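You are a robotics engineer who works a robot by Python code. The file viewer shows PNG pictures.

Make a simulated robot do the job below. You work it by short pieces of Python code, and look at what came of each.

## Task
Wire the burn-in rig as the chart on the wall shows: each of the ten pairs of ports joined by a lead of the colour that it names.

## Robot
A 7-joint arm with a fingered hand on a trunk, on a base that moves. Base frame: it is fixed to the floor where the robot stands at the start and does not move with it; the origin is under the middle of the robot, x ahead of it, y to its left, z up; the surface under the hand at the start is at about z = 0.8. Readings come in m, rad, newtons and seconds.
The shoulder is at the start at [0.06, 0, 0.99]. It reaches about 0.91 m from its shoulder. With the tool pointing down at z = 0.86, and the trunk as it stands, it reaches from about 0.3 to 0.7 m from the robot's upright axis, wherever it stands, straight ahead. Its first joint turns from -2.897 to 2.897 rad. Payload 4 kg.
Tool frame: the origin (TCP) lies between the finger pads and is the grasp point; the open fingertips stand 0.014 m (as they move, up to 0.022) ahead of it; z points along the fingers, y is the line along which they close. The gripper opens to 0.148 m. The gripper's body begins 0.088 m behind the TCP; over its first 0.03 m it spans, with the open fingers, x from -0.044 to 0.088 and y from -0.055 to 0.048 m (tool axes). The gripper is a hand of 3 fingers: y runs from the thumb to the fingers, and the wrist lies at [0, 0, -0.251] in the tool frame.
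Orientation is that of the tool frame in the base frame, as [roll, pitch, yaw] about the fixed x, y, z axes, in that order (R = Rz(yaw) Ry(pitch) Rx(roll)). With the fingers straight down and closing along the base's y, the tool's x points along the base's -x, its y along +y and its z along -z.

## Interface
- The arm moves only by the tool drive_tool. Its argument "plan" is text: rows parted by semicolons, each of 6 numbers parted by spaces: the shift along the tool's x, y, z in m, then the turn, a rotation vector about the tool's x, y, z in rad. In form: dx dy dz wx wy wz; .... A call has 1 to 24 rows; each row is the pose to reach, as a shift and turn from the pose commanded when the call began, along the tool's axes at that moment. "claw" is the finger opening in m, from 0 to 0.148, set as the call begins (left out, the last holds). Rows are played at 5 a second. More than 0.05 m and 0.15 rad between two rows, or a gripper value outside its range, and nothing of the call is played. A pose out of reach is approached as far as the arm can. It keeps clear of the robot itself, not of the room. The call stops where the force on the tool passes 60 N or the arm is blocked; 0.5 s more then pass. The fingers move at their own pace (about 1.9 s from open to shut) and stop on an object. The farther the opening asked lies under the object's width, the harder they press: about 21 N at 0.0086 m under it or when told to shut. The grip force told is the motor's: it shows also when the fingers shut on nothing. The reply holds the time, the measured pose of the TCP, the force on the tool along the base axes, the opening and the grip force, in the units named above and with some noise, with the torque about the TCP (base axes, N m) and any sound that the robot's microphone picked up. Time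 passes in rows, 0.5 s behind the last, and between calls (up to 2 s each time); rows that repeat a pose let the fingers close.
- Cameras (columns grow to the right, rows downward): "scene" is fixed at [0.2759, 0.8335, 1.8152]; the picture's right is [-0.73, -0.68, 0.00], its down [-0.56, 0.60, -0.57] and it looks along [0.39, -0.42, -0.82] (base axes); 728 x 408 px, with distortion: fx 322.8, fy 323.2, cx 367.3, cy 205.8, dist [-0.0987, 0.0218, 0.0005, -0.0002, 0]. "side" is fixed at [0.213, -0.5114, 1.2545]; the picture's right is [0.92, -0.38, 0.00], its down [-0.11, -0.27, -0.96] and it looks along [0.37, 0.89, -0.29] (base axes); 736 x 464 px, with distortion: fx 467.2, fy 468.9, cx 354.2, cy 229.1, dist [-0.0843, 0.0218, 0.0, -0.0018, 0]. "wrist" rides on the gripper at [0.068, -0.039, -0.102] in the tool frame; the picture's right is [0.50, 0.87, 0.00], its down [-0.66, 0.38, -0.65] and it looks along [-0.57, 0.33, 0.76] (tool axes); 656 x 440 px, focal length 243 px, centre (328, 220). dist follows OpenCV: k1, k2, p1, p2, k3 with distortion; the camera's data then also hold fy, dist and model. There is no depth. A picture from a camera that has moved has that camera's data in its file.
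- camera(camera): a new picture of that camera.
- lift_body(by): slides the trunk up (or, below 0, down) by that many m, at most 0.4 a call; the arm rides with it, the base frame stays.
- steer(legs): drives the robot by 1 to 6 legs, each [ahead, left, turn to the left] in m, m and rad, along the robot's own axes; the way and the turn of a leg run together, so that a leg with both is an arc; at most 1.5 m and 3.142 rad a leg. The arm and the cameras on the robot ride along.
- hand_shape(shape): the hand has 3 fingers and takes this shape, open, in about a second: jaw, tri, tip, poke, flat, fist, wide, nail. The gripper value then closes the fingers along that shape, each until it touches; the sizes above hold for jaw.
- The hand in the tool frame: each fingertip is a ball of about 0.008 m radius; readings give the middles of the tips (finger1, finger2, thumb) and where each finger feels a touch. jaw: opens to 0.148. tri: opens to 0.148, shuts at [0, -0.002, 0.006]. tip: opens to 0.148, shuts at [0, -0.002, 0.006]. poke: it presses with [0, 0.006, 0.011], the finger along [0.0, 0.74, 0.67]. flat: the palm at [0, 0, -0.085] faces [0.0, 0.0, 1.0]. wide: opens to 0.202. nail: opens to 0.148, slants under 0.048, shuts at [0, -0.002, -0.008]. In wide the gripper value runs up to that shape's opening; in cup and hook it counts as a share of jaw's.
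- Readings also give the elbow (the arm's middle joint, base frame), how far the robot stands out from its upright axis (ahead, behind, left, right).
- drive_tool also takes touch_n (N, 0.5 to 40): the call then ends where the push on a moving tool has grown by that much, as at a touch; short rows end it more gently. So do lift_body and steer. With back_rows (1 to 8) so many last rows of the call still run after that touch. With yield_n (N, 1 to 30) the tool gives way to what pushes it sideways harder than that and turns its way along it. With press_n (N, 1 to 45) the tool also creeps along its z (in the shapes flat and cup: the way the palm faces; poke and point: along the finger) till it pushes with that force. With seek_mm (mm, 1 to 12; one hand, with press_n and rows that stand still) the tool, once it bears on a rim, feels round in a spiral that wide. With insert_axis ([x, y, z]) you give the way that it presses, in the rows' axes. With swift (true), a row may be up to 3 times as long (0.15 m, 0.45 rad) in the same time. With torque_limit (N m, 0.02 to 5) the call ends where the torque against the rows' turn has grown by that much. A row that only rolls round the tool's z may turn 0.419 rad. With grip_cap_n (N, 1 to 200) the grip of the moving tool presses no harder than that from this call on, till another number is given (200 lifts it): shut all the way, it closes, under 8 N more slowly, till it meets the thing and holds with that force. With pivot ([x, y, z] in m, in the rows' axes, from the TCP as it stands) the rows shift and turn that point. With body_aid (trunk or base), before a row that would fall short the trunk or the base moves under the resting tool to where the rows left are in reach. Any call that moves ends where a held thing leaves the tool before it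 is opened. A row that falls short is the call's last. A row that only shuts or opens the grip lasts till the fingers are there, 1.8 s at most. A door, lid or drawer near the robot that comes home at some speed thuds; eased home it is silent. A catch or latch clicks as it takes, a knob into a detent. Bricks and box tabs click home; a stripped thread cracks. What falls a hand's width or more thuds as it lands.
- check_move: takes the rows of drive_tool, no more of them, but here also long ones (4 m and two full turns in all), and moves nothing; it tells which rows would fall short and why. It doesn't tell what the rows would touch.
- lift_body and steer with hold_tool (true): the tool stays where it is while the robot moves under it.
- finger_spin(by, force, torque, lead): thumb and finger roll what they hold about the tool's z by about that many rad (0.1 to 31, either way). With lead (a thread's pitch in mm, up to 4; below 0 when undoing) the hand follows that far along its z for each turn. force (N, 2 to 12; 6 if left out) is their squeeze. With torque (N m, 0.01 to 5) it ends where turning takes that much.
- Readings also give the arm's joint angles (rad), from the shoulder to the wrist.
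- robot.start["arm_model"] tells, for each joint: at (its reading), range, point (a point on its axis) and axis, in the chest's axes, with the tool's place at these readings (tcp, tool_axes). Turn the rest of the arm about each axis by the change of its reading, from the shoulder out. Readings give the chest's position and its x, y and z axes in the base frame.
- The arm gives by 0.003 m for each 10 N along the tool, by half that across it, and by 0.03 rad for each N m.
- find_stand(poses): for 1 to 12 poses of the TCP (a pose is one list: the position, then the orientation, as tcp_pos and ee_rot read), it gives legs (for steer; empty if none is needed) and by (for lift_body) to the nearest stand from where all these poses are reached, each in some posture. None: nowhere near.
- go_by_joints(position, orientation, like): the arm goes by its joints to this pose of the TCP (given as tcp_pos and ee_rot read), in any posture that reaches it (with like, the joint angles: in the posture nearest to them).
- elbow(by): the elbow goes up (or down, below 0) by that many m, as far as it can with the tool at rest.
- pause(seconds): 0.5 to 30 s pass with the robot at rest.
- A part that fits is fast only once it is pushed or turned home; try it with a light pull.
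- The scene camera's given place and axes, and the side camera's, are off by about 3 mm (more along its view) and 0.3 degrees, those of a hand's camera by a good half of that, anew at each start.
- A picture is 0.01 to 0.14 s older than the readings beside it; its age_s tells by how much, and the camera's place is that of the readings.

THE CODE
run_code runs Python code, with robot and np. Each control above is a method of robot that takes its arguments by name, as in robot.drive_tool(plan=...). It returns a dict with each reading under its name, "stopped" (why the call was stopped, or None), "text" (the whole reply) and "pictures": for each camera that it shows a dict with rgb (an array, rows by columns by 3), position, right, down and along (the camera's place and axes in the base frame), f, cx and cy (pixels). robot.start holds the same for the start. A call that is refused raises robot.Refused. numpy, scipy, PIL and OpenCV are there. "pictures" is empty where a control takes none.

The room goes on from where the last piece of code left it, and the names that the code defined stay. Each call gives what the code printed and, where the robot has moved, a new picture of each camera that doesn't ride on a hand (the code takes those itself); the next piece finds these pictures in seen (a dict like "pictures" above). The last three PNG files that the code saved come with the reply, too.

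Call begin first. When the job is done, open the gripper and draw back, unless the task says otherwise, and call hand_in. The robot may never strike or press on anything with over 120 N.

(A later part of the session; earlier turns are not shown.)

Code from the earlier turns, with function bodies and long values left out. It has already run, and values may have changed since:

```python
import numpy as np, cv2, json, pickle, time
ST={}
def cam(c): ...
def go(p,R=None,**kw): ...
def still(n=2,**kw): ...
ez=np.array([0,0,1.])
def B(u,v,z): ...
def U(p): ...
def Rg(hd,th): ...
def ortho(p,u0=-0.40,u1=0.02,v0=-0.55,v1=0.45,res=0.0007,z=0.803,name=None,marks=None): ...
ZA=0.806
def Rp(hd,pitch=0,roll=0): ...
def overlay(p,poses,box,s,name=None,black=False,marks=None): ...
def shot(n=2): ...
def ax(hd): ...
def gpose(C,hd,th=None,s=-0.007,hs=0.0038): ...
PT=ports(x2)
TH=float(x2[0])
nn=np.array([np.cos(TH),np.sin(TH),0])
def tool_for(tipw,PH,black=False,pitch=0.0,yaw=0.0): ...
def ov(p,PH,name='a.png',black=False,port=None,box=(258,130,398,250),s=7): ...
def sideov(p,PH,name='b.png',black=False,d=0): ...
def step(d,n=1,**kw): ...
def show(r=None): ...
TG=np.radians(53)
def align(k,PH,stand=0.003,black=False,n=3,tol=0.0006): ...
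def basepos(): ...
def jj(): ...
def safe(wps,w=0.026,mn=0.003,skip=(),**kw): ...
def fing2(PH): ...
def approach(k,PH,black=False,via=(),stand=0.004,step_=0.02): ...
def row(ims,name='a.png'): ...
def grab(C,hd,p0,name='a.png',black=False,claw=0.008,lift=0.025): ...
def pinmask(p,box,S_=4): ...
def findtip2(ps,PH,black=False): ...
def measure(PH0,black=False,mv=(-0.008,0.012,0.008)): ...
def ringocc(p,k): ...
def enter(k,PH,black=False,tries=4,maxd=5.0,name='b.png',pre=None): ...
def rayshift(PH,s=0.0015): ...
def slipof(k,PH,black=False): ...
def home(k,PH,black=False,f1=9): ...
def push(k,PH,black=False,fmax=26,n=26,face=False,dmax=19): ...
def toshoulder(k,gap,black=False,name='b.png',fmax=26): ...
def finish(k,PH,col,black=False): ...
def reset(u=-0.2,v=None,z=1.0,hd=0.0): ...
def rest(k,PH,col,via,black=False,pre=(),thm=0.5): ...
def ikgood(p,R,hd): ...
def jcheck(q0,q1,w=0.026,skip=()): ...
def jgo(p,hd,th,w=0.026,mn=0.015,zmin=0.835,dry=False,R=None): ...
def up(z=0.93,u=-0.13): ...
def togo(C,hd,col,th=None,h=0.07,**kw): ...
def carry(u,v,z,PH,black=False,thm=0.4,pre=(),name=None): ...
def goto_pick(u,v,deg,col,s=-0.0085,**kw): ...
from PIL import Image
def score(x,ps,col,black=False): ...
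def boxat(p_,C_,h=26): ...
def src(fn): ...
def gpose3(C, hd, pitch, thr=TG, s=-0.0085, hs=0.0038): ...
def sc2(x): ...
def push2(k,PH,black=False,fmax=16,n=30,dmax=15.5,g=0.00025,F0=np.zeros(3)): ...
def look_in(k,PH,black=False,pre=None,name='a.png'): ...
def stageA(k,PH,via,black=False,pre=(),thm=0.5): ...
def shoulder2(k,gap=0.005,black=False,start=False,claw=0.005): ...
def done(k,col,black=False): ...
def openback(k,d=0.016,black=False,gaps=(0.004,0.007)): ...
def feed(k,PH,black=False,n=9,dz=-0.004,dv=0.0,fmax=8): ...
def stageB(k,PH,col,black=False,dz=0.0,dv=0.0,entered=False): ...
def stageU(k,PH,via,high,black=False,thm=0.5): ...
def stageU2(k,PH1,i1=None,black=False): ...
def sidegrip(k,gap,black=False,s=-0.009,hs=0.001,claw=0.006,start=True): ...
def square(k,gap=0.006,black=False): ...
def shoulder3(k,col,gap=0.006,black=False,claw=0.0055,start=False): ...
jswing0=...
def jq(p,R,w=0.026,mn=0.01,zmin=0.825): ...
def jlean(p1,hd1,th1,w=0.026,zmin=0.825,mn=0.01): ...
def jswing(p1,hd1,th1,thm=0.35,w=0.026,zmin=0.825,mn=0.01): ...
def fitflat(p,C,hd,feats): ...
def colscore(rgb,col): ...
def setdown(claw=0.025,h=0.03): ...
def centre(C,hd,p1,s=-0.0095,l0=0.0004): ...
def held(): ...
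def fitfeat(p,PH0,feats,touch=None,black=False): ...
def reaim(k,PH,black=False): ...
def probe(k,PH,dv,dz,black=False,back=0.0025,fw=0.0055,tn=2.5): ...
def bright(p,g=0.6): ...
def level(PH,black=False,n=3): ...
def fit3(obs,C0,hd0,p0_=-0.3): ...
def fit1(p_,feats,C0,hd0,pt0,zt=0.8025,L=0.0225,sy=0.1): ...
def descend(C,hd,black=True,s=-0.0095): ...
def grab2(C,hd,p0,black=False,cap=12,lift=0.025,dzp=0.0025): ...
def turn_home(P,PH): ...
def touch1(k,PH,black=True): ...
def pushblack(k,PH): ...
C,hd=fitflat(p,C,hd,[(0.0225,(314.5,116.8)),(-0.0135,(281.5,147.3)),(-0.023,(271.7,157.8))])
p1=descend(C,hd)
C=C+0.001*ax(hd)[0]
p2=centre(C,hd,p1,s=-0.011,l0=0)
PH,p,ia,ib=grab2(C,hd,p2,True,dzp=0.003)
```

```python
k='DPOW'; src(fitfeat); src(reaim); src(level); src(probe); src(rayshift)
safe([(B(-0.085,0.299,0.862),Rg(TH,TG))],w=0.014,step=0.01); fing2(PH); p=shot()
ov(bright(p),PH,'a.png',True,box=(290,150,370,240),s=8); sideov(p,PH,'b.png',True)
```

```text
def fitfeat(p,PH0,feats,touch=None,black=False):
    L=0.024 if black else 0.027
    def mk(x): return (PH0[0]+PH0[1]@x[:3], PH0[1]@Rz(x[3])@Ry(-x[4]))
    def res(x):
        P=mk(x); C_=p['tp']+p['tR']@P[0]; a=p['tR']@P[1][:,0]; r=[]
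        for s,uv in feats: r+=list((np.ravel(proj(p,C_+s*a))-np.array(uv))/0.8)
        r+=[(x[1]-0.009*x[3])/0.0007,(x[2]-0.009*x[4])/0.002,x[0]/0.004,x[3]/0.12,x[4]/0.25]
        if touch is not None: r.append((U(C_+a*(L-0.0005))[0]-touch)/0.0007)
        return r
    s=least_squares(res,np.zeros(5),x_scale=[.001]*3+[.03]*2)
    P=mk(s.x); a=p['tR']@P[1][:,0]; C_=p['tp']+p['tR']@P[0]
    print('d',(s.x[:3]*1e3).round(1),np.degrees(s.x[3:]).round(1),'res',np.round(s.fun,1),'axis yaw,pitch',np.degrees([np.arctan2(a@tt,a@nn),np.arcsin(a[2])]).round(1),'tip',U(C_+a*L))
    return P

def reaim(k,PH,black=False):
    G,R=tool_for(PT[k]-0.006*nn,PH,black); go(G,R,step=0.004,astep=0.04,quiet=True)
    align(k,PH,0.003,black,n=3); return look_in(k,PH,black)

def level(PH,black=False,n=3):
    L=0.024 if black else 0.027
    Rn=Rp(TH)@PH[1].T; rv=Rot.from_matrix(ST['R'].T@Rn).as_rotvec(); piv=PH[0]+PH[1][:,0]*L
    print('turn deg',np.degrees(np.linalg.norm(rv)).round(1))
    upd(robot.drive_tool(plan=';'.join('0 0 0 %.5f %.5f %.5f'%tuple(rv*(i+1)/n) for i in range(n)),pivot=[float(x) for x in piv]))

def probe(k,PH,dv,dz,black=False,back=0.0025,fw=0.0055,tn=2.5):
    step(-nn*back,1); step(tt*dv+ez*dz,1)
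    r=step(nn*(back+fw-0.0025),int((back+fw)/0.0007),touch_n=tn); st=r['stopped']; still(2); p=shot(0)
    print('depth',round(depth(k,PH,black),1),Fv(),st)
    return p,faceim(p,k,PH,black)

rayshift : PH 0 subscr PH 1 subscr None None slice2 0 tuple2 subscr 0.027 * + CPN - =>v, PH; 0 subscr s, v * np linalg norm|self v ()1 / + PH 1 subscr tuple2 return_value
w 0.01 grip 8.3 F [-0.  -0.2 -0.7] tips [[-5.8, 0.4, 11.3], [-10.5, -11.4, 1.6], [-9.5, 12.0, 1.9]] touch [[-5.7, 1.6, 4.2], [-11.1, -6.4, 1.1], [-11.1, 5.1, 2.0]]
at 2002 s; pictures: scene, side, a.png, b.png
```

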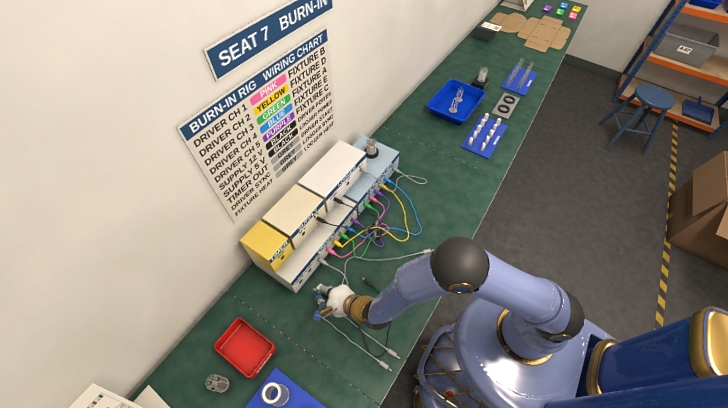

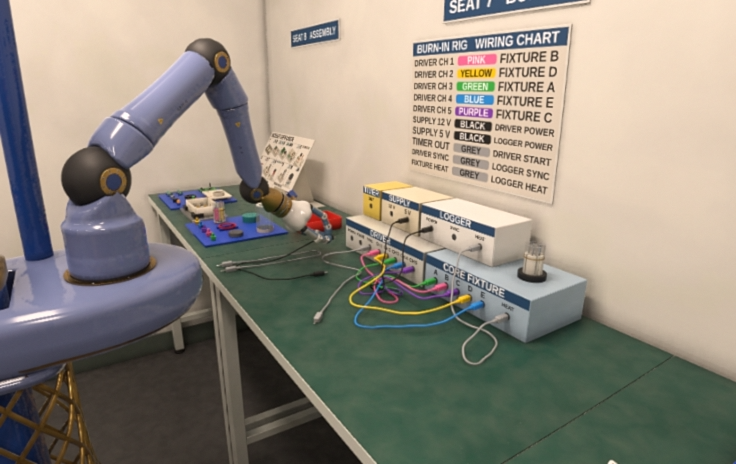

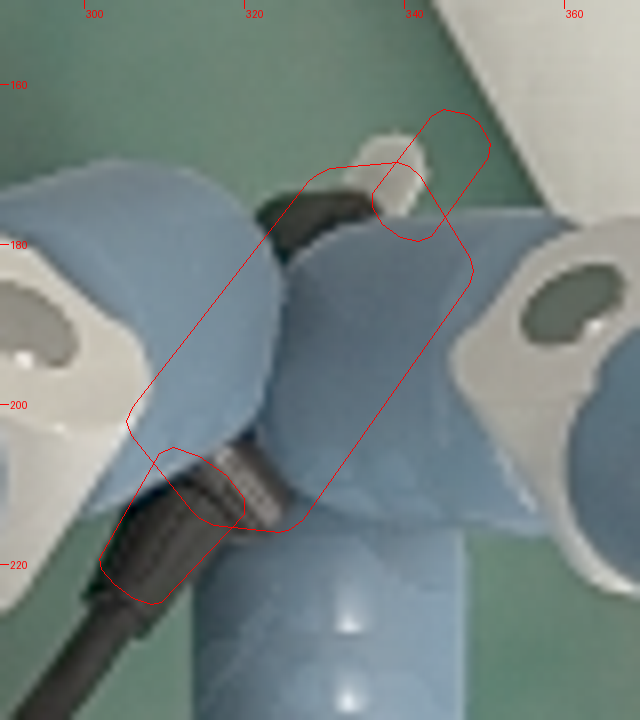

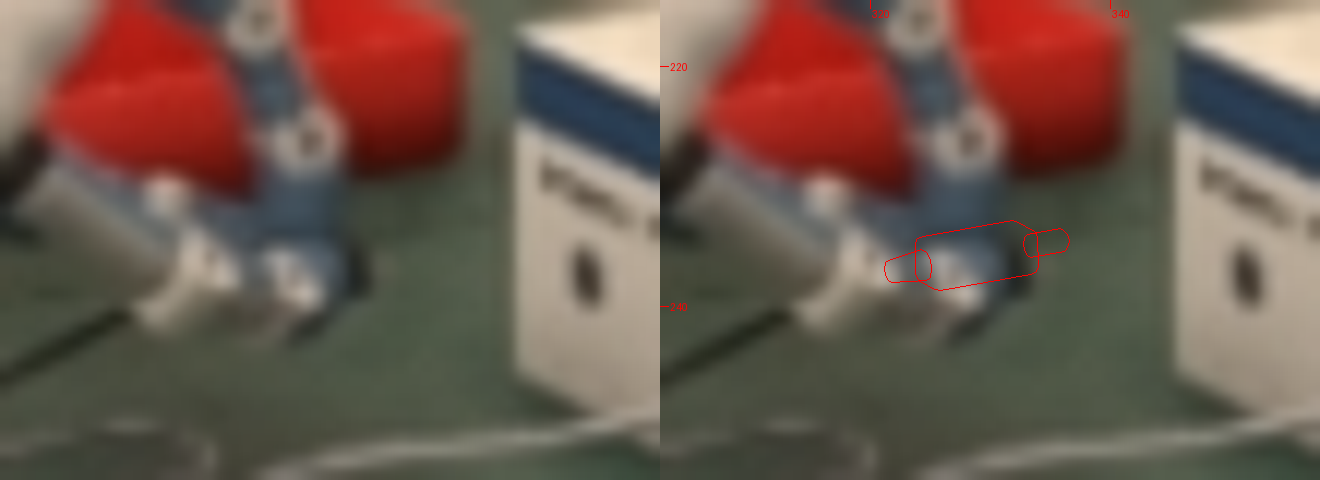

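```python
PH1=fitfeat(p,PH,[(0.0225,(338.7,169.8)),(-0.014,(314.8,210.8)),(-0.023,(304.5,225.5))],black=True)
ov(bright(p),PH1,'a.png',True,box=(290,150,370,240),s=8); sideov(p,PH1,'b.png',True); fing2(PH1)
```

```text
d [-1.8  0.1 -1.8] [ 0.  -8.2] res [ 0.4 -0.2 -1.9  1.6  1.6 -1.3  0.2 -0.2 -0.5  0.  -0.6] axis yaw,pitch [-0.2 -8.2] tip [-0.0525  0.2988  0.8485]
w 0.01 grip 8.0 F [-0.3  0.7  0.2] tips [[-5.8, 0.2, 12.3], [-9.0, -11.6, 2.1], [-8.1, 11.9, 2.5]] touch [[-3.1, 1.0, 5.2], [-8.8, -6.0, 1.8], [-8.9, 5.2, 2.9]]
at 2002 s; pictures: a.png, b.png
```

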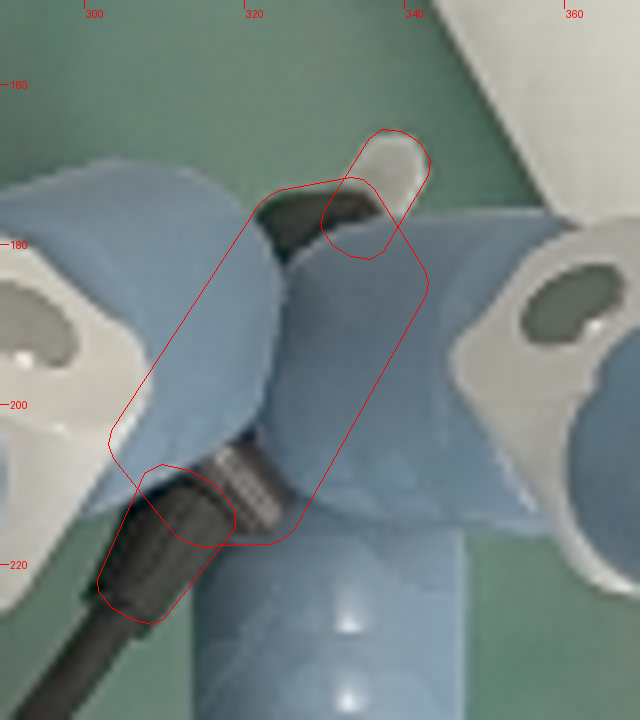

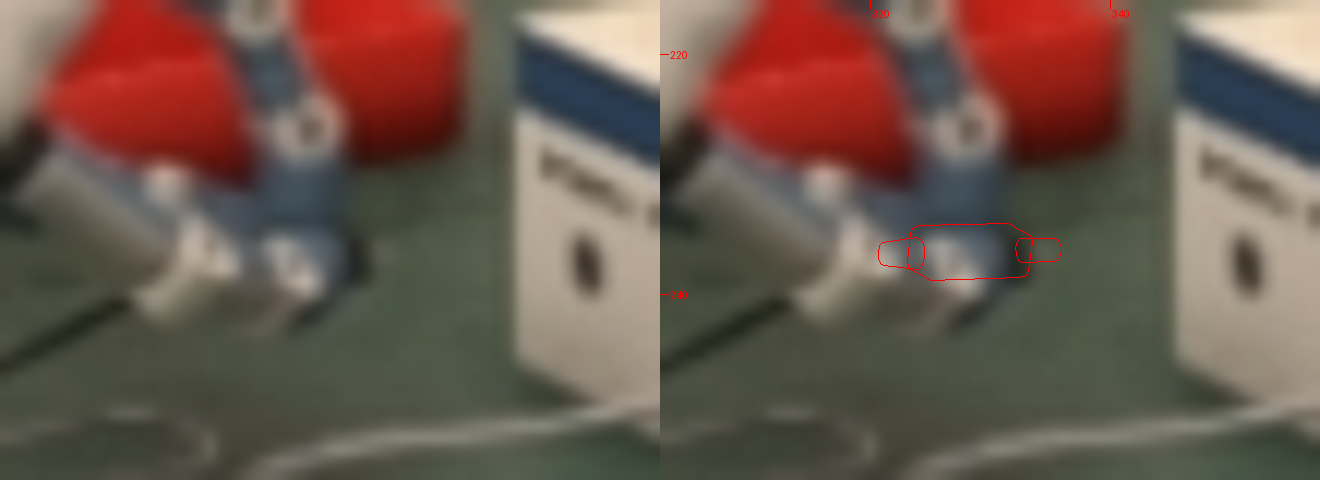

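```python
G,R=tool_for(PT[k]-0.004*nn,PH1,True)
safe([(G-0.03*nn+0.008*ez,R),(G-0.012*nn,R)],w=0.014,step=0.008,astep=0.05,mn=0.0)
go(G-0.002*nn,R,step=0.005,quiet=True); align(k,PH1,0.004,True,n=2); show()
p=look_in(k,PH1,True)
```

```text
port seen off [-0.  -0.9 -0.3] tip err [-3.3  1.6  0.1]
port seen off [0.  1.4 0.6] tip err [2.2 0.2 0.5]
t 2005.8 uvz [-0.0367  0.2996  0.8475] F [-0.1 -0.  -0. ] w 0.0099 grip 8.9 stop  {} touch [1, 1, 1]
w 0.0099 grip 8.7 F [ 0.4 -0.1 -0.5] tips [[-5.8, 0.2, 12.3], [-9.0, -11.6, 2.1], [-8.1, 11.9, 2.5]] touch [[-6.0, 0.3, 5.1], [-9.4, -6.4, 3.3], [-8.8, 5.4, 2.9]]
at 2006 s; pictures: scene, side, a.png
```

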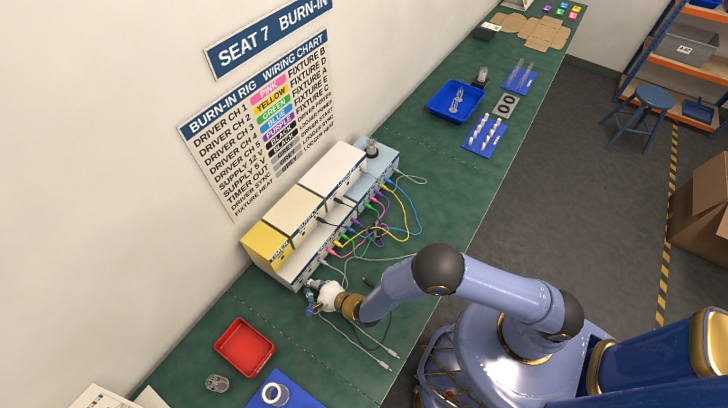

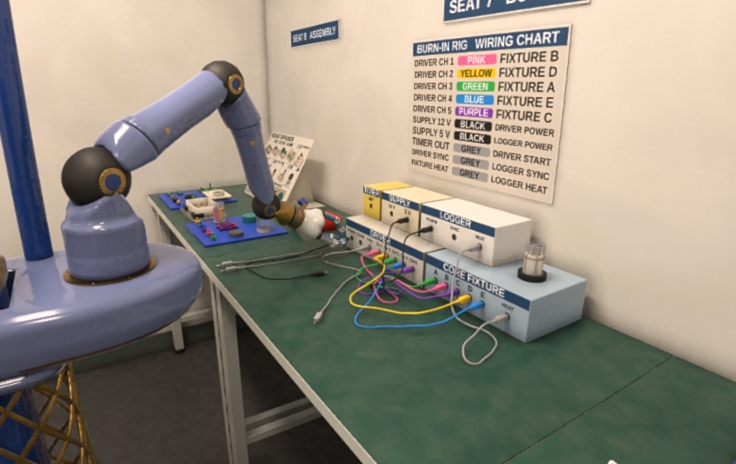

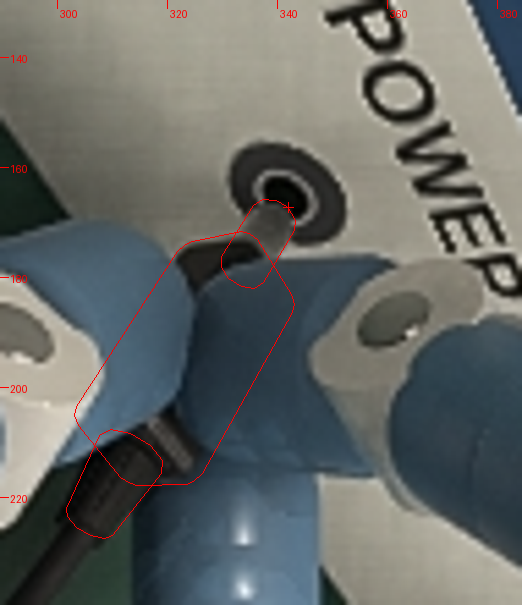

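```python
p=touch1(k,PH1)
```

```text
port seen off [0.  0.2 1.1] tip err [-3.   0.1 -0.8]
port seen off [ 0.  -0.4  0.9] tip err [-1.  -0.2 -0.1]
True 1.7935318469713393 [-0.3 -0.   0.6]
w 0.0103 grip 8.4 F [-0.3 -0.   0.6] tips [[-5.8, 0.2, 12.3], [-8.5, -11.7, 3.1], [-8.1, 11.9, 2.5]] touch [[-5.1, 1.3, 6.5], [-9.6, -6.7, 1.3], [-9.3, 5.8, 2.7]]
at 2013 s; pictures: scene, side, a.png
```

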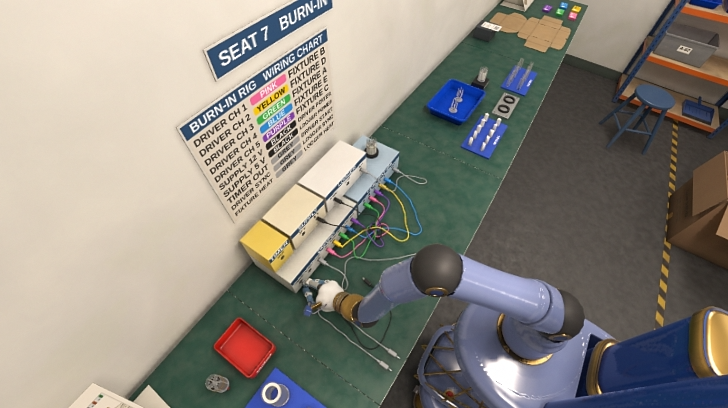

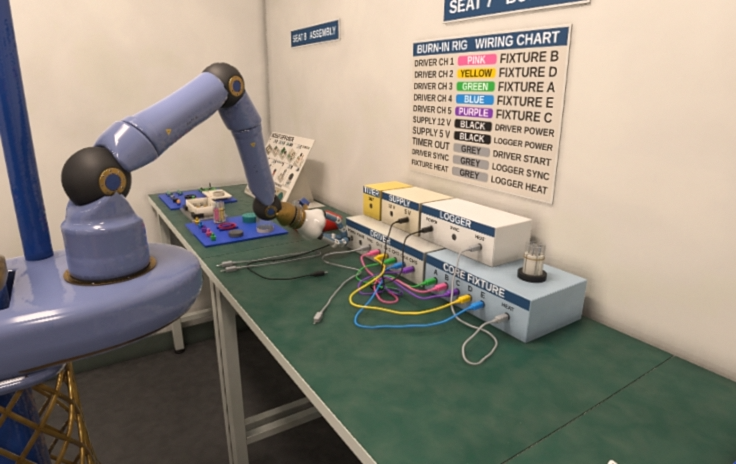

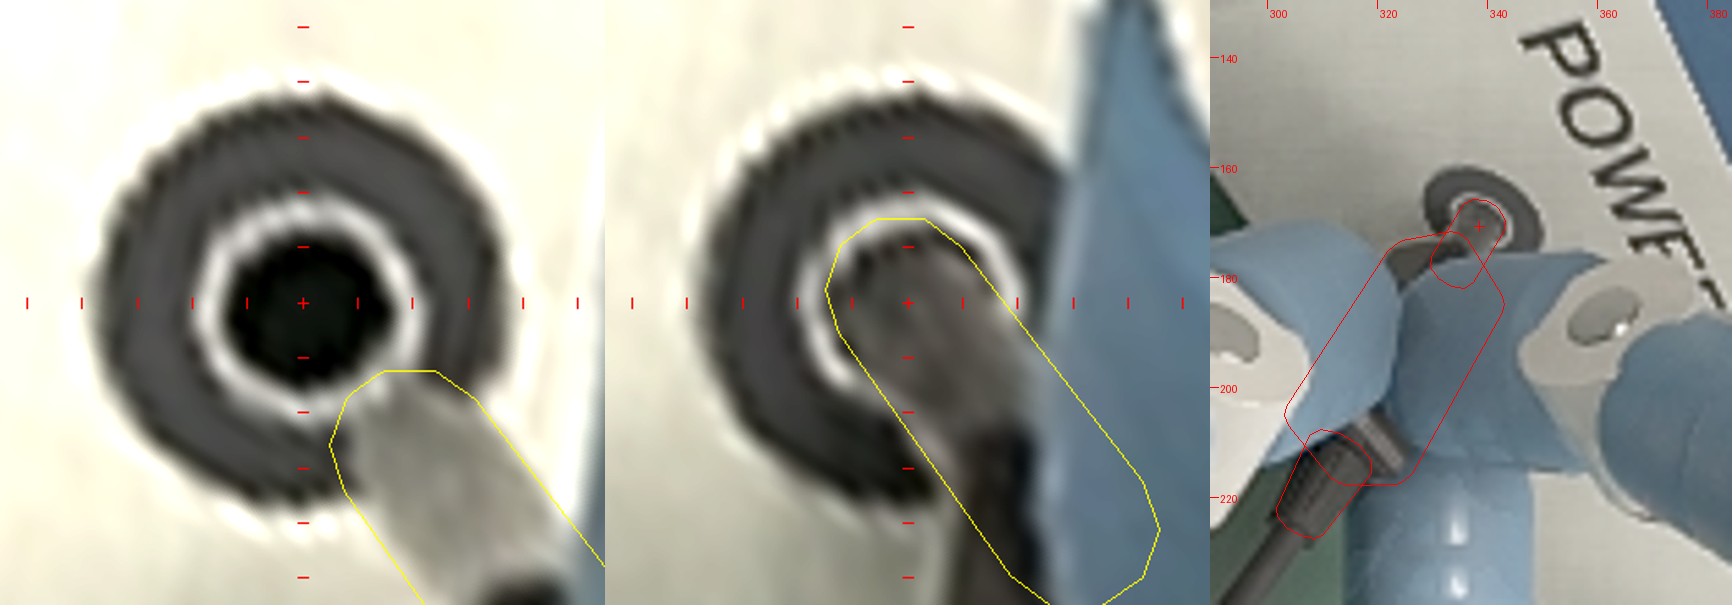

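```python
res=pushblack(k,PH1); print(res)
```

```text
2.4 [-3.  -0.7 -0.7] None
3.3 [-2.7  0.2  2.2] None
3.2 [-5.2 -0.7  2.4] None
4.7 [-5.1  0.4  1.7] None
snap 4.7:-6,0.1,1.9 | 5.2:-7,0.1,1.6 | 5.2:-6,-0.5,0.5 | 5.9:-8,-0.1,2.2 | 6.0:-8,-0.7,1.9 | 7.4:-9,-1.1,0.8 | 7.4:-10,-0.2,1.2 | 7.4:-10,0.5,1.4 | 7.6:-12,-0.1,2.0 | 10.1:-9,0.5,0.6 | 10.5:-9,0.3,0.5 | 11.3:-10,0.3,-0.2 [snap] w 0.0098
t 2023.4 uvz [-0.0287  0.2981  0.8469] F [-0.2 -0.3 -0.1] w 0.0227 grip 0.1 stop  {} touch []
t 2024.6 uvz [-0.0391  0.2986  0.8685] F [ 0.4  0.1 -0.2] w 0.0224 grip 0.0 stop  {} touch []
snap
at 2026 s; pictures: scene, side, a.png
```

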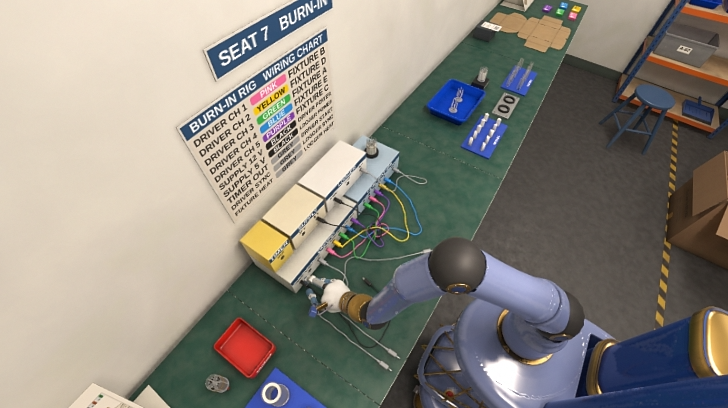

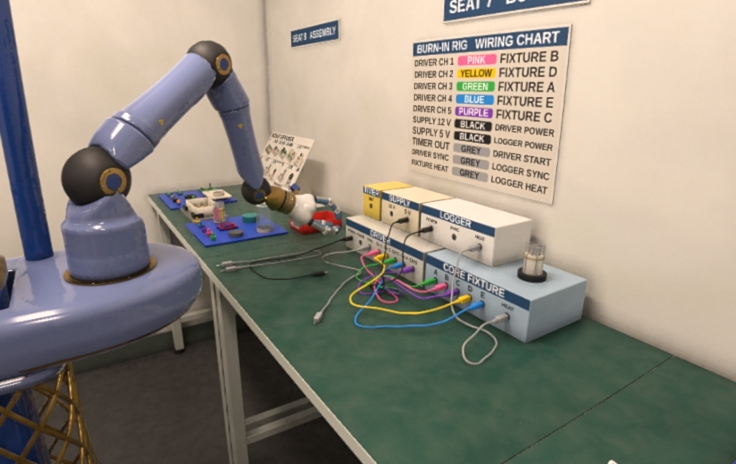

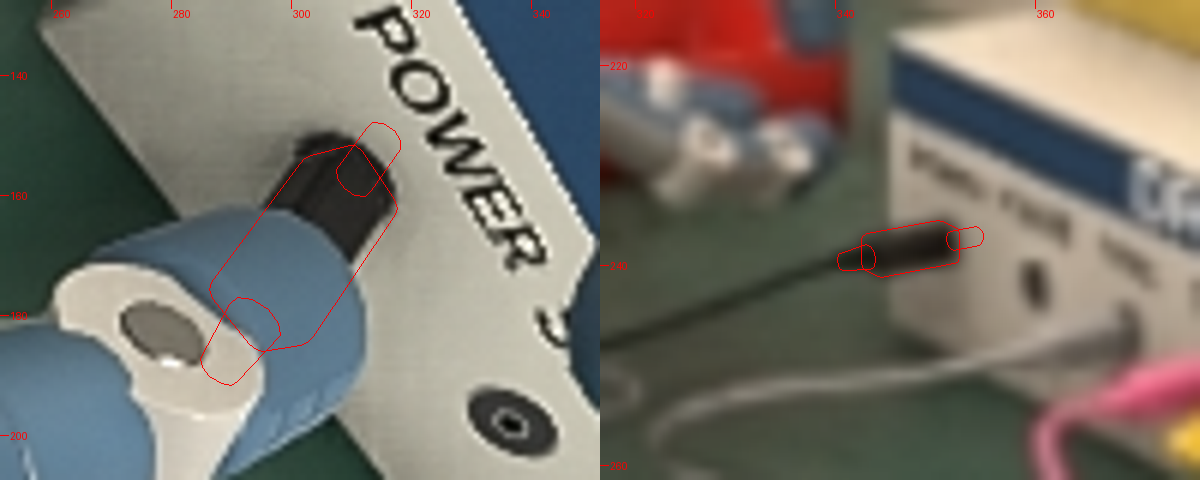

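```python
still(1,grip_cap_n=200); up(); jswing(B(-0.15,0.05,0.99),TH,TG); ortho(cam('scene'),name='a.png',v0=-0.2,v1=0.5)
src(jswing0); src(ikgood); src(gpose); print(basepos())
for d in (180,-180):
  for th in (TG,0.4,0.2):
    G,R=gpose(B(-0.358,0.322,ZA),TH+np.radians(d),th)
    q,e=ikgood(G,R,TH+np.radians(d)); print(d,th,q.round(2),round(e,4))
```

```text
jswing : curh ()0 =>h0; cur_hd ()0 1 subscr =>t0; ST 'p' subscr copy|self ()0 =>p0; list0 =>W; abs hd1, h0 - ()1 0.7 bool(>) if_false175 max 1 int np ceil|self abs hd1, h0 - ()1 1.3 / ()1 ()1 ()2 =>n; range n 1 + ()1 get_iter for_iter103 =>i; 0.15 0.7 i * n / + =>f; 0.12 0.76 i * n / + =>g; i 0 bool(==) if_false8 t0, thm 0.15 + bool(<) if_true13 i, n bool(==) if_false10 th1, thm 0.15 + bool(<) if_false2 jump_backward54 W append|self p0 1 f - * p1, f * + 0.012 ez * + h0, hd1 h0 - g * + thm tuple3 ()1 ; jump_backward105 end_for ; W append|self p1, hd1 th1 tuple3 ()1 ; W get_iter for_iter20 unpack_sequence3 =>p; =>h; =>t; jgo p h t w, zmin mn ('w', 'zmin', 'mn') ()6 ; jump_backward22 end_for ; return_const0
ikgood : None =>best_; (0.8, -0.5) get_iter extended_arg1 for_iter256 =>q6; U ST 'r' subscr 'chest position' subscr ()1 =>ch; U p 0.251 R None None slice2 2 tuple2 subscr * - ()1 =>w; np arctan2|self w 1 subscr ch 1 subscr - w 0 subscr ch 0 subscr - 0.06 - ()2 =>az; ik p, R az unary_negative 0.7 0 1.7 0 q6 np clip|self 1.2 hd TH - - az + -2.9 2.9 ()3 list7 150 ('it',) ()4 unpack_sequence2 =>q, e; e 1000.0 * max 0 abs q 4 subscr ()1 1.3 - ()2 + abs q 2 subscr ()1 + max 0 abs q 6 subscr 1.2 hd TH - - az + - ()1 2.0 - ()2 + =>c; best_ if_none10 c, best_ 0 subscr bool(<) if_true2 jump_backward252 c, q e tuple3 =>best_; extended_arg1 jump_backward259 end_for ; best_ 1 subscr best_ 2 subscr tuple2 return_value
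gpose : th if_not_none6 TG jump_forward1 th =>th; ax hd ()1 unpack_sequence2 =>a, l; np cos|self th ()1 a * np sin|self th ()1 ez * + =>e3; np sin|self th ()1 a * np cos|self th ()1 ez * - =>z; C, s a * + hs ez * + 0.0081 e3 * + 0.006 z * - Rg hd, th ()2 tuple2 return_value
(array([-0.701 ,  0.1036]), 0.174)
180 0.9250245035569946 [-0.39  1.13  0.01  1.4   0.32  1.49 -1.86] 0.0
180 0.4 [-0.48  0.77  0.02  1.91  0.24  0.84 -1.78] 0.0
180 0.2 [-0.54  0.67  0.02  2.08  0.17  0.57 -1.68] 0.0
-180 0.9250245035569946 [-1.02  1.51 -1.1   1.4   1.14  2.    3.  ] 0.2602
-180 0.4 [-1.31  1.24 -1.13  1.91  1.2   1.43  3.  ] 0.2379
-180 0.2 [-0.27  0.7   0.33  2.07  2.86 -0.58  1.79] 0.0278
at 2029 s; pictures: scene, side, a.png
```

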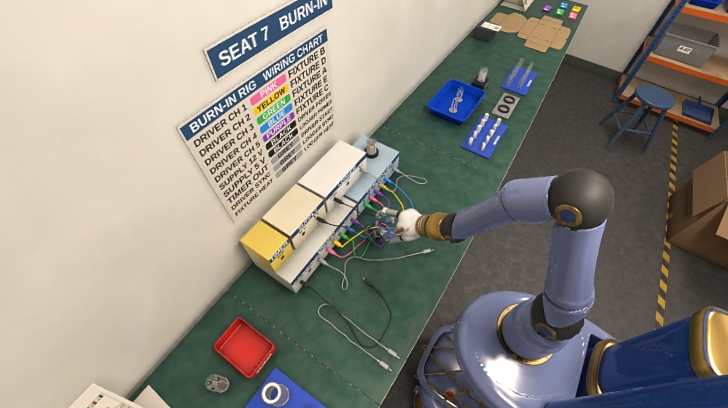

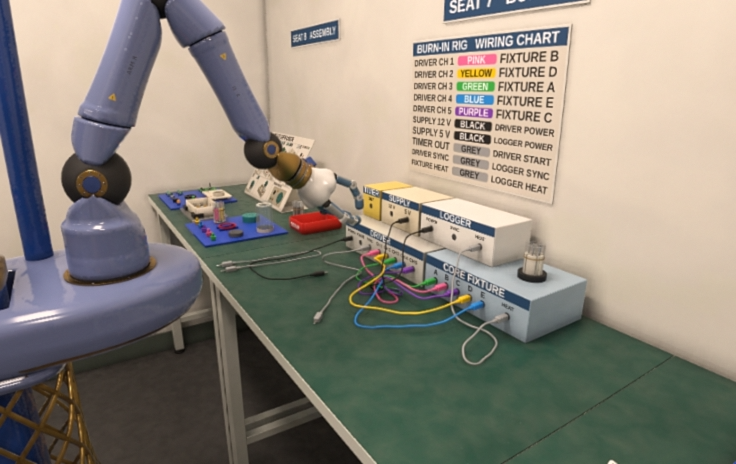

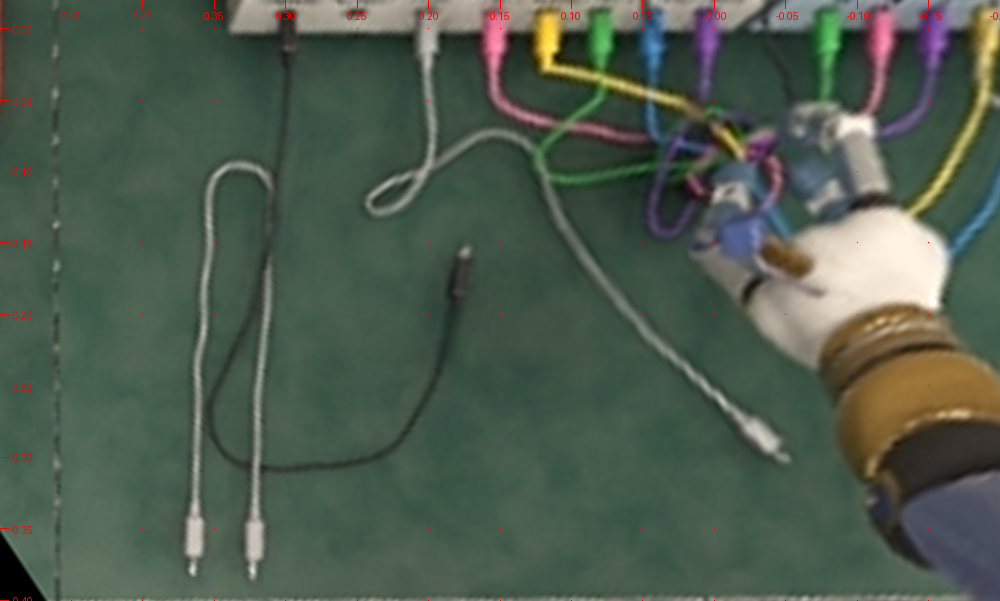

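```python
C,hd,p0=goto_pick(-0.357,0.361,180,'grey')
```

```text
fit [-0.3516  0.3583  0.806 ] 177.4 q 0.89
q [-0.476, 1.203, 0.0, 1.126, 0.393, 1.672, -1.742] elbow [-0.35  0.26  1.19]
centre by [ 1.3 -2.1] q 0.5 dyaw -0.3 F [0.1 0.  0.3]
t 2044.2 uvz [-0.3447  0.3587  0.8209] F [ 0.2 -1.6  3.8] w 0.0259 grip 0.1 stop  {} touch [0, 0, 1]
[[9.4, 0.9, 27.5], [-8.9, -17.7, 2.7], [-9.0, 19.2, 3.6]] [None, None, [-0.0051, -0.0218, 0.0153]]
at 2044 s; pictures: scene, side, b.png
```

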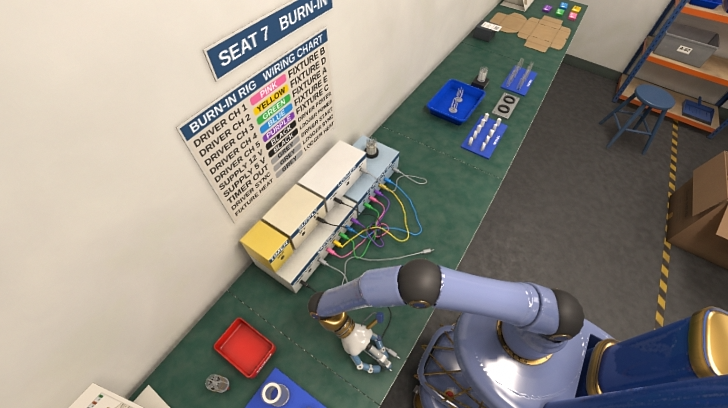

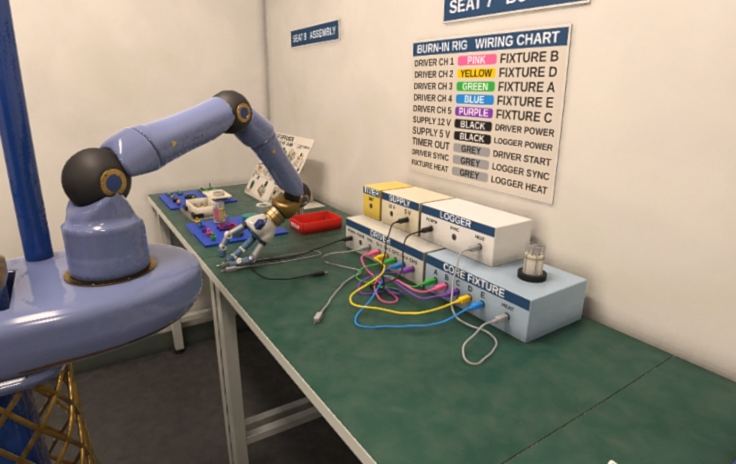

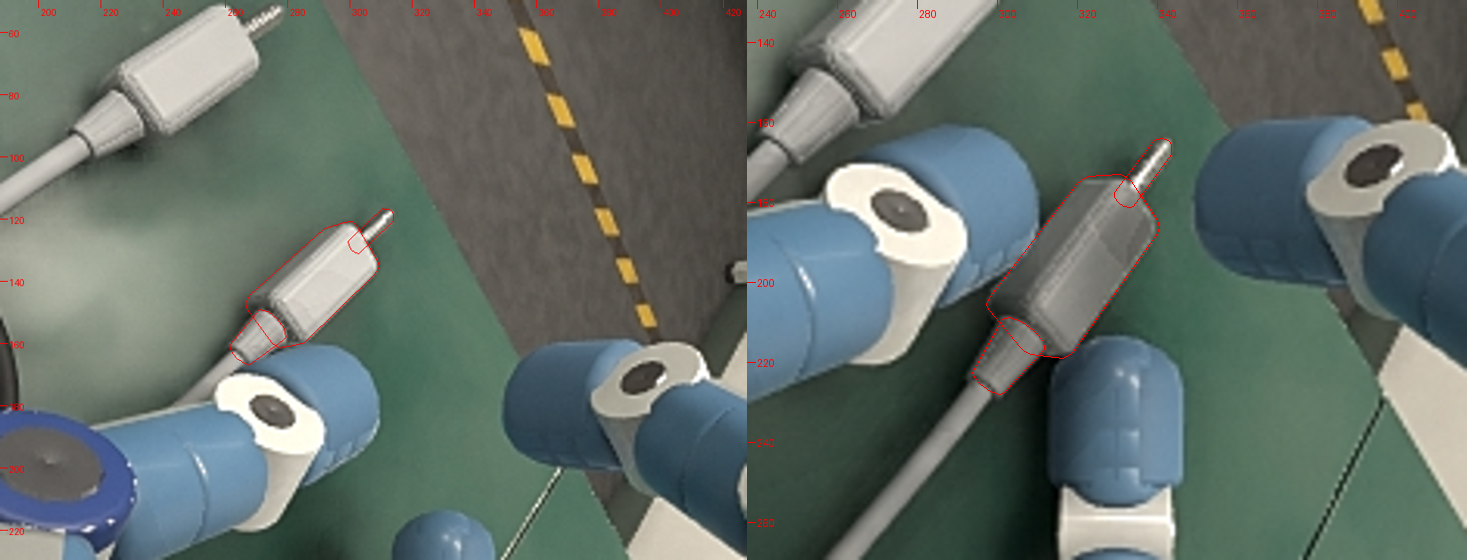

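```python
p2=centre(C,hd,p0,s=-0.0105,l0=0)
PH,p,ia,ib=grab2(C,hd,p2); row([ia,ib]); show()
```

```text
shift -1.6 -0.7
[[8.0, -1.3, 28.0], [-10.2, -20.0, 3.2], [-9.4, 15.8, 3.3]]
w 0.0164 grip 11.6 F [-0.2 -2.2 10.5] tips [[-6.2, -2.8, 13.5], [-8.8, -13.7, 3.1], [-10.1, 9.1, 3.0]] touch [[-0.8, -2.9, 6.3], [-10.2, -8.1, 2.8], [-8.2, 5.2, 0.4]]
pinch at [-9.7 -1.   1.5]
w 0.0151 grip 12.3 F [ 0.1  0.4 -0.4] tips [[-8.7, -0.5, 12.1], [-10.7, -10.7, 2.2], [-9.5, 11.7, 1.4]] touch [[-5.6, -1.3, 5.0], [-9.5, -5.8, 1.0], [-10.0, 5.6, 1.7]]
t 2059.8 uvz [-0.3415  0.3604  0.8387] F [ 0.1  0.4 -0.4] w 0.0151 grip 12.3 stop  {} touch [1, 1, 1]
at 2060 s; pictures: scene, side, a.png
```

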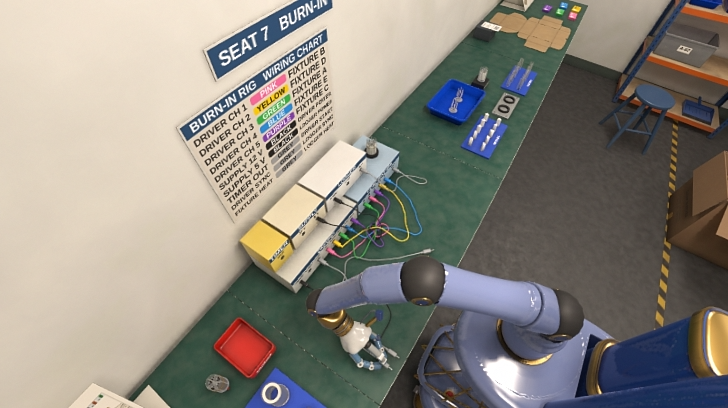

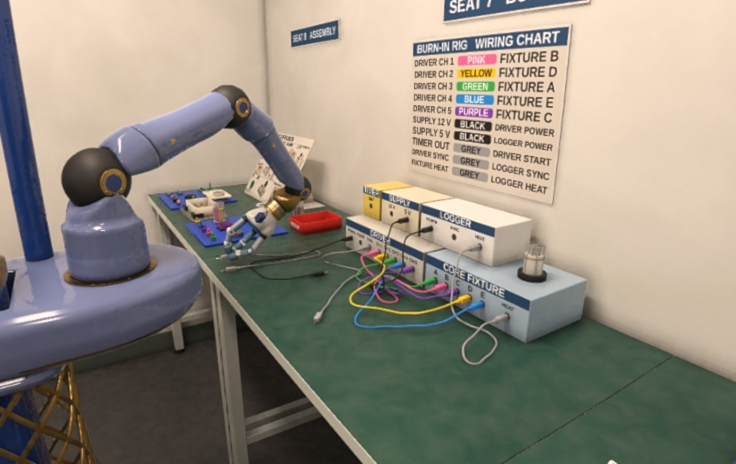

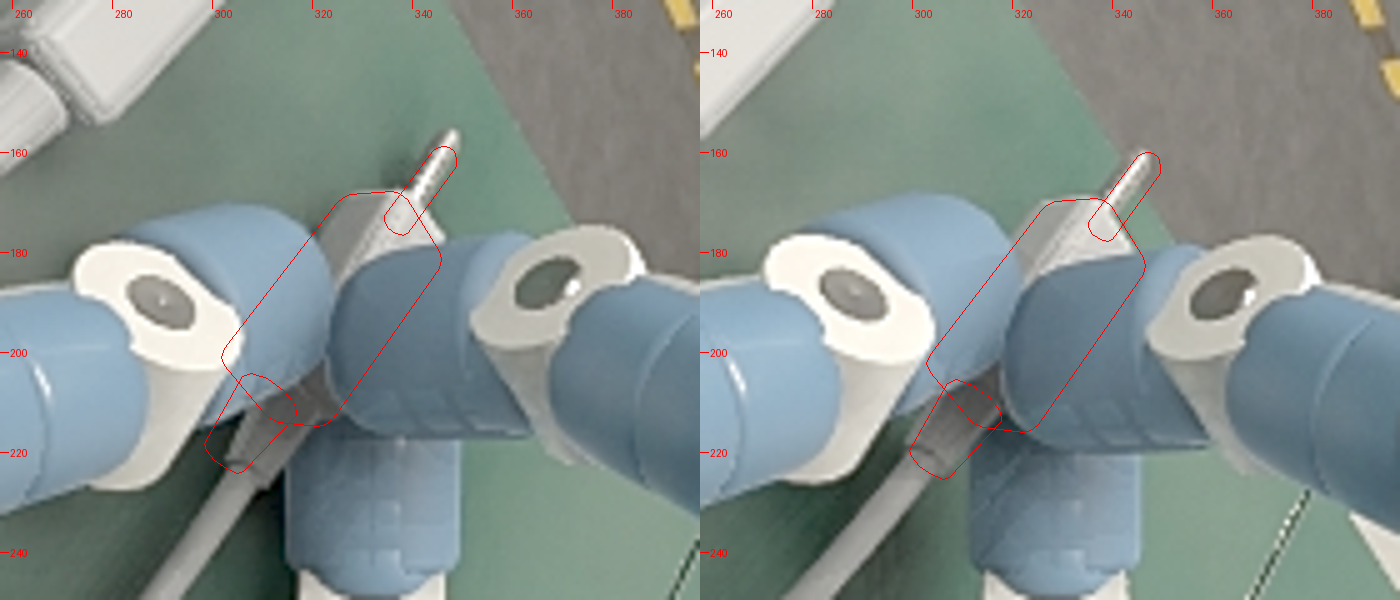

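```python
step(ez*0.05,4)
turn_home(B(-0.16,0.385,0.90),PH)
ortho(cam('scene'),name='a.png',v0=-0.0,v1=0.55); p=shot(0); Image.fromarray(bright(p)['rgb']).resize((984,660)).save('b.png')
```

```text
w 0.0155 grip 12.1 F [ 0.8  0.5 -0.2] tips [[-10.3, 0.3, 12.0], [-10.7, -10.7, 2.2], [-9.9, 11.4, 2.2]] touch [[-7.7, 0.4, 4.3], [-9.9, -5.8, 2.4], [-9.7, 7.0, 3.6]]
q [-0.766, 0.696, -0.002, 2.077, 1.063, -0.698, 0.644] elbow [-0.47  0.28  1.34]
at 2071 s; pictures: scene, side, a.png, b.png
```

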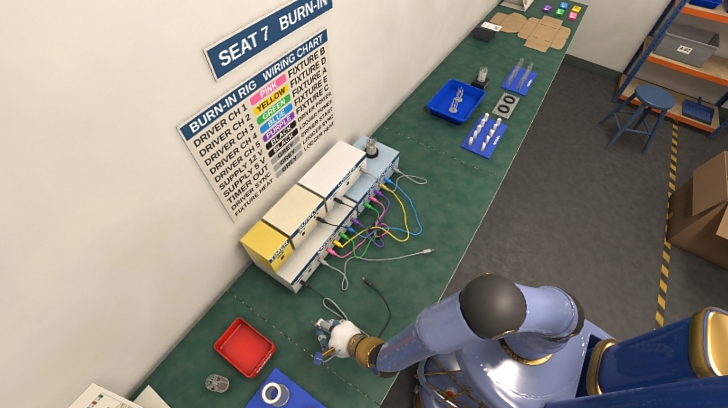

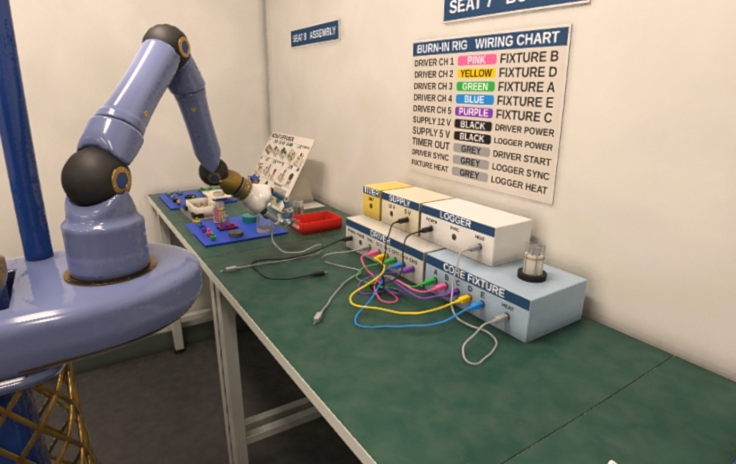

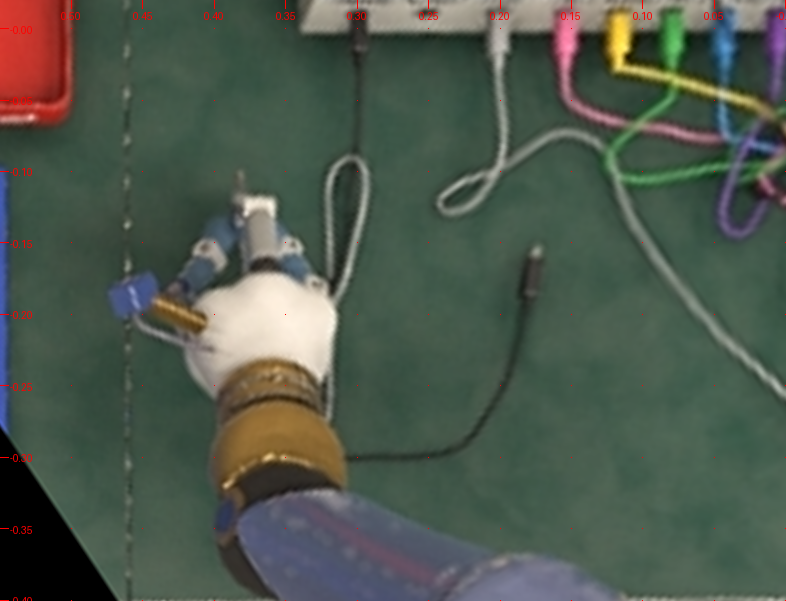

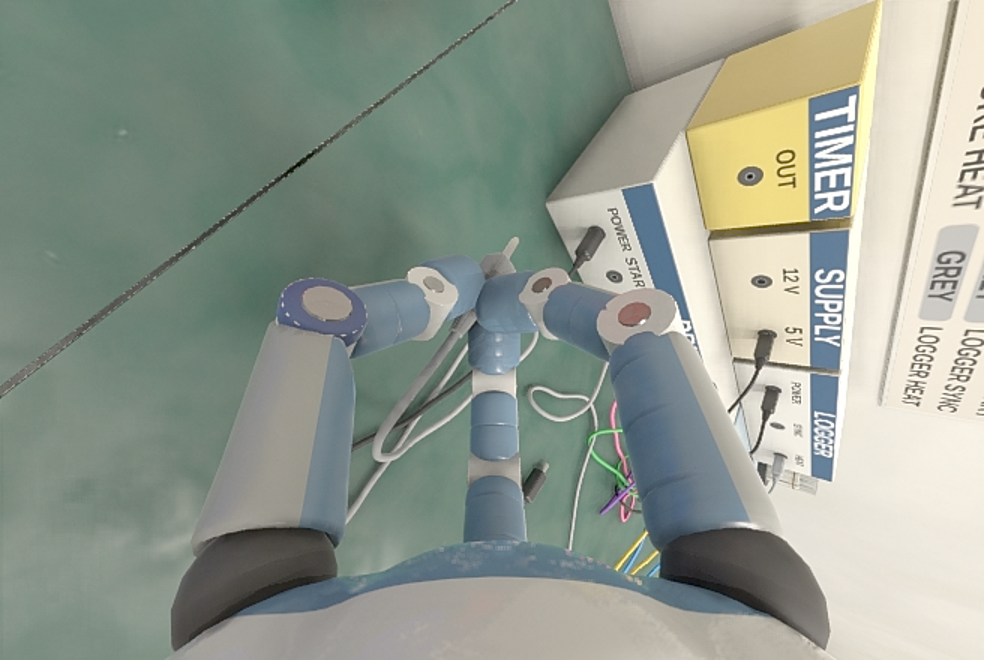

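```python
k='DSTART'
safe([(B(-0.14,0.30,0.895),ST['R']),(B(-0.12,0.252,0.885),ST['R'])],w=0.014,step=0.015); fing2(PH)
PH1,i1=measure(PH,False); PH1=rayshift(PH1); i1.save('c.png'); print(np.linalg.norm(PH1[0]-PH[0]))
p=shot(0); sideov(p,PH1,'b.png',False)
```

```text
w 0.0154 grip 11.9 F [ 0.3 -0.  -0.3] tips [[-10.3, 0.3, 12.0], [-10.7, -10.7, 2.2], [-9.9, 11.4, 2.2]] touch [[-7.9, 2.6, 4.2], [-9.3, -6.3, 2.9], [-10.2, 6.6, 2.4]]
tip [341.4816 162.0959]
pinch at [-9.2  0.2  2.2]
inhand mm [-0.7  0.2 -0.6] yaw,pitch deg [ 1.5 -4.9] res [0.3 0.2 0.  0. ]
0.0021679537059400957
at 2076 s; pictures: scene, side, c.png, b.png
```

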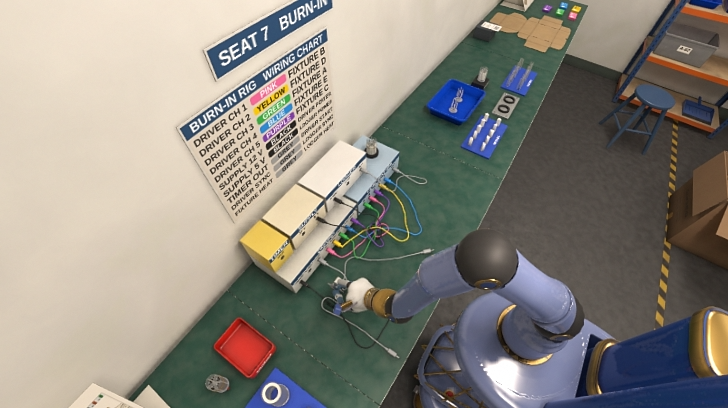

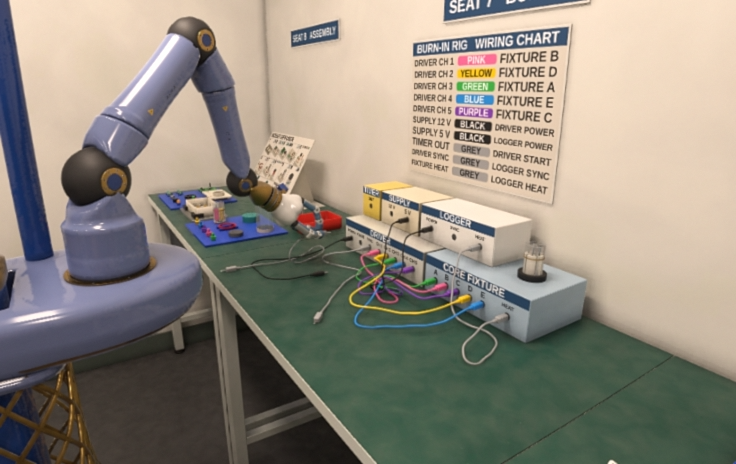

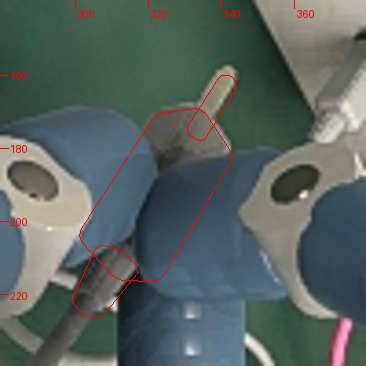

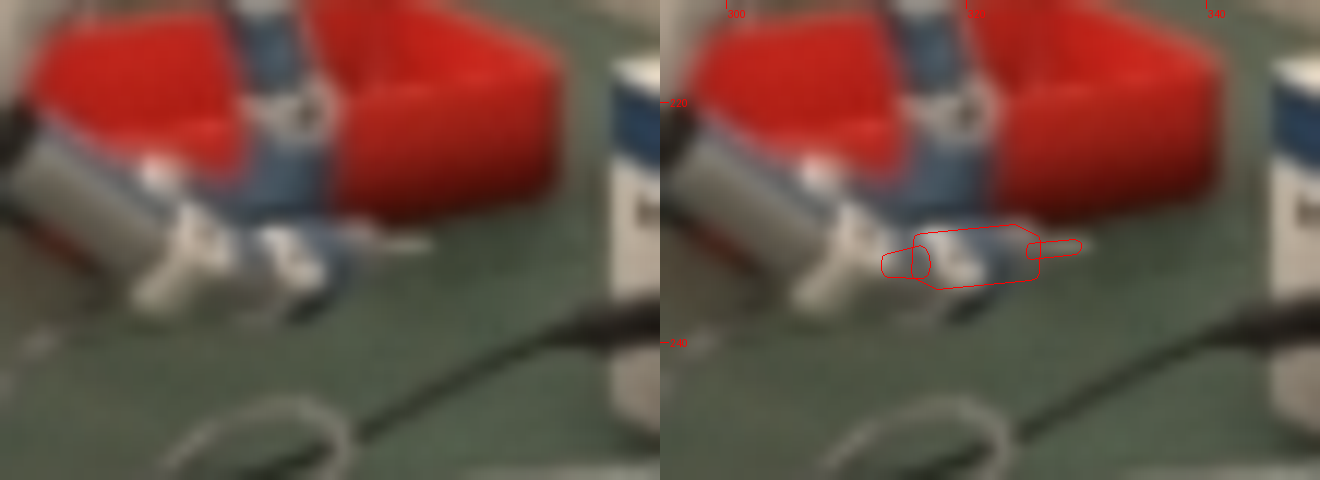

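```python
PH2=(PH1[0]+PH1[1][:,0]*0.0018,PH1[1])
approach(k,PH2,False)
p=look_in(k,PH2,False)
```

```text
port seen off [-0.   1.2  0.8] tip err [-4.1  1.5  0.3]
port seen off [ 0.  -0.8 -0.2] tip err [-0.6 -1.2 -0.6]
t 2080.5 uvz [-0.0442  0.2516  0.8465] F [-0.4 -0.3  0.1] w 0.0142 grip 12.1 stop  {} touch [1, 1, 1]
w 0.0142 grip 12.3 F [-0.   0.1  0.2] tips [[-12.9, 0.1, 12.6], [-12.8, -10.7, 2.9], [-11.6, 11.0, 2.8]] touch [[-9.3, 0.3, 5.6], [-11.3, -6.1, 3.6], [-10.7, 6.7, 3.6]]
at 2081 s; pictures: scene, side, a.png
```

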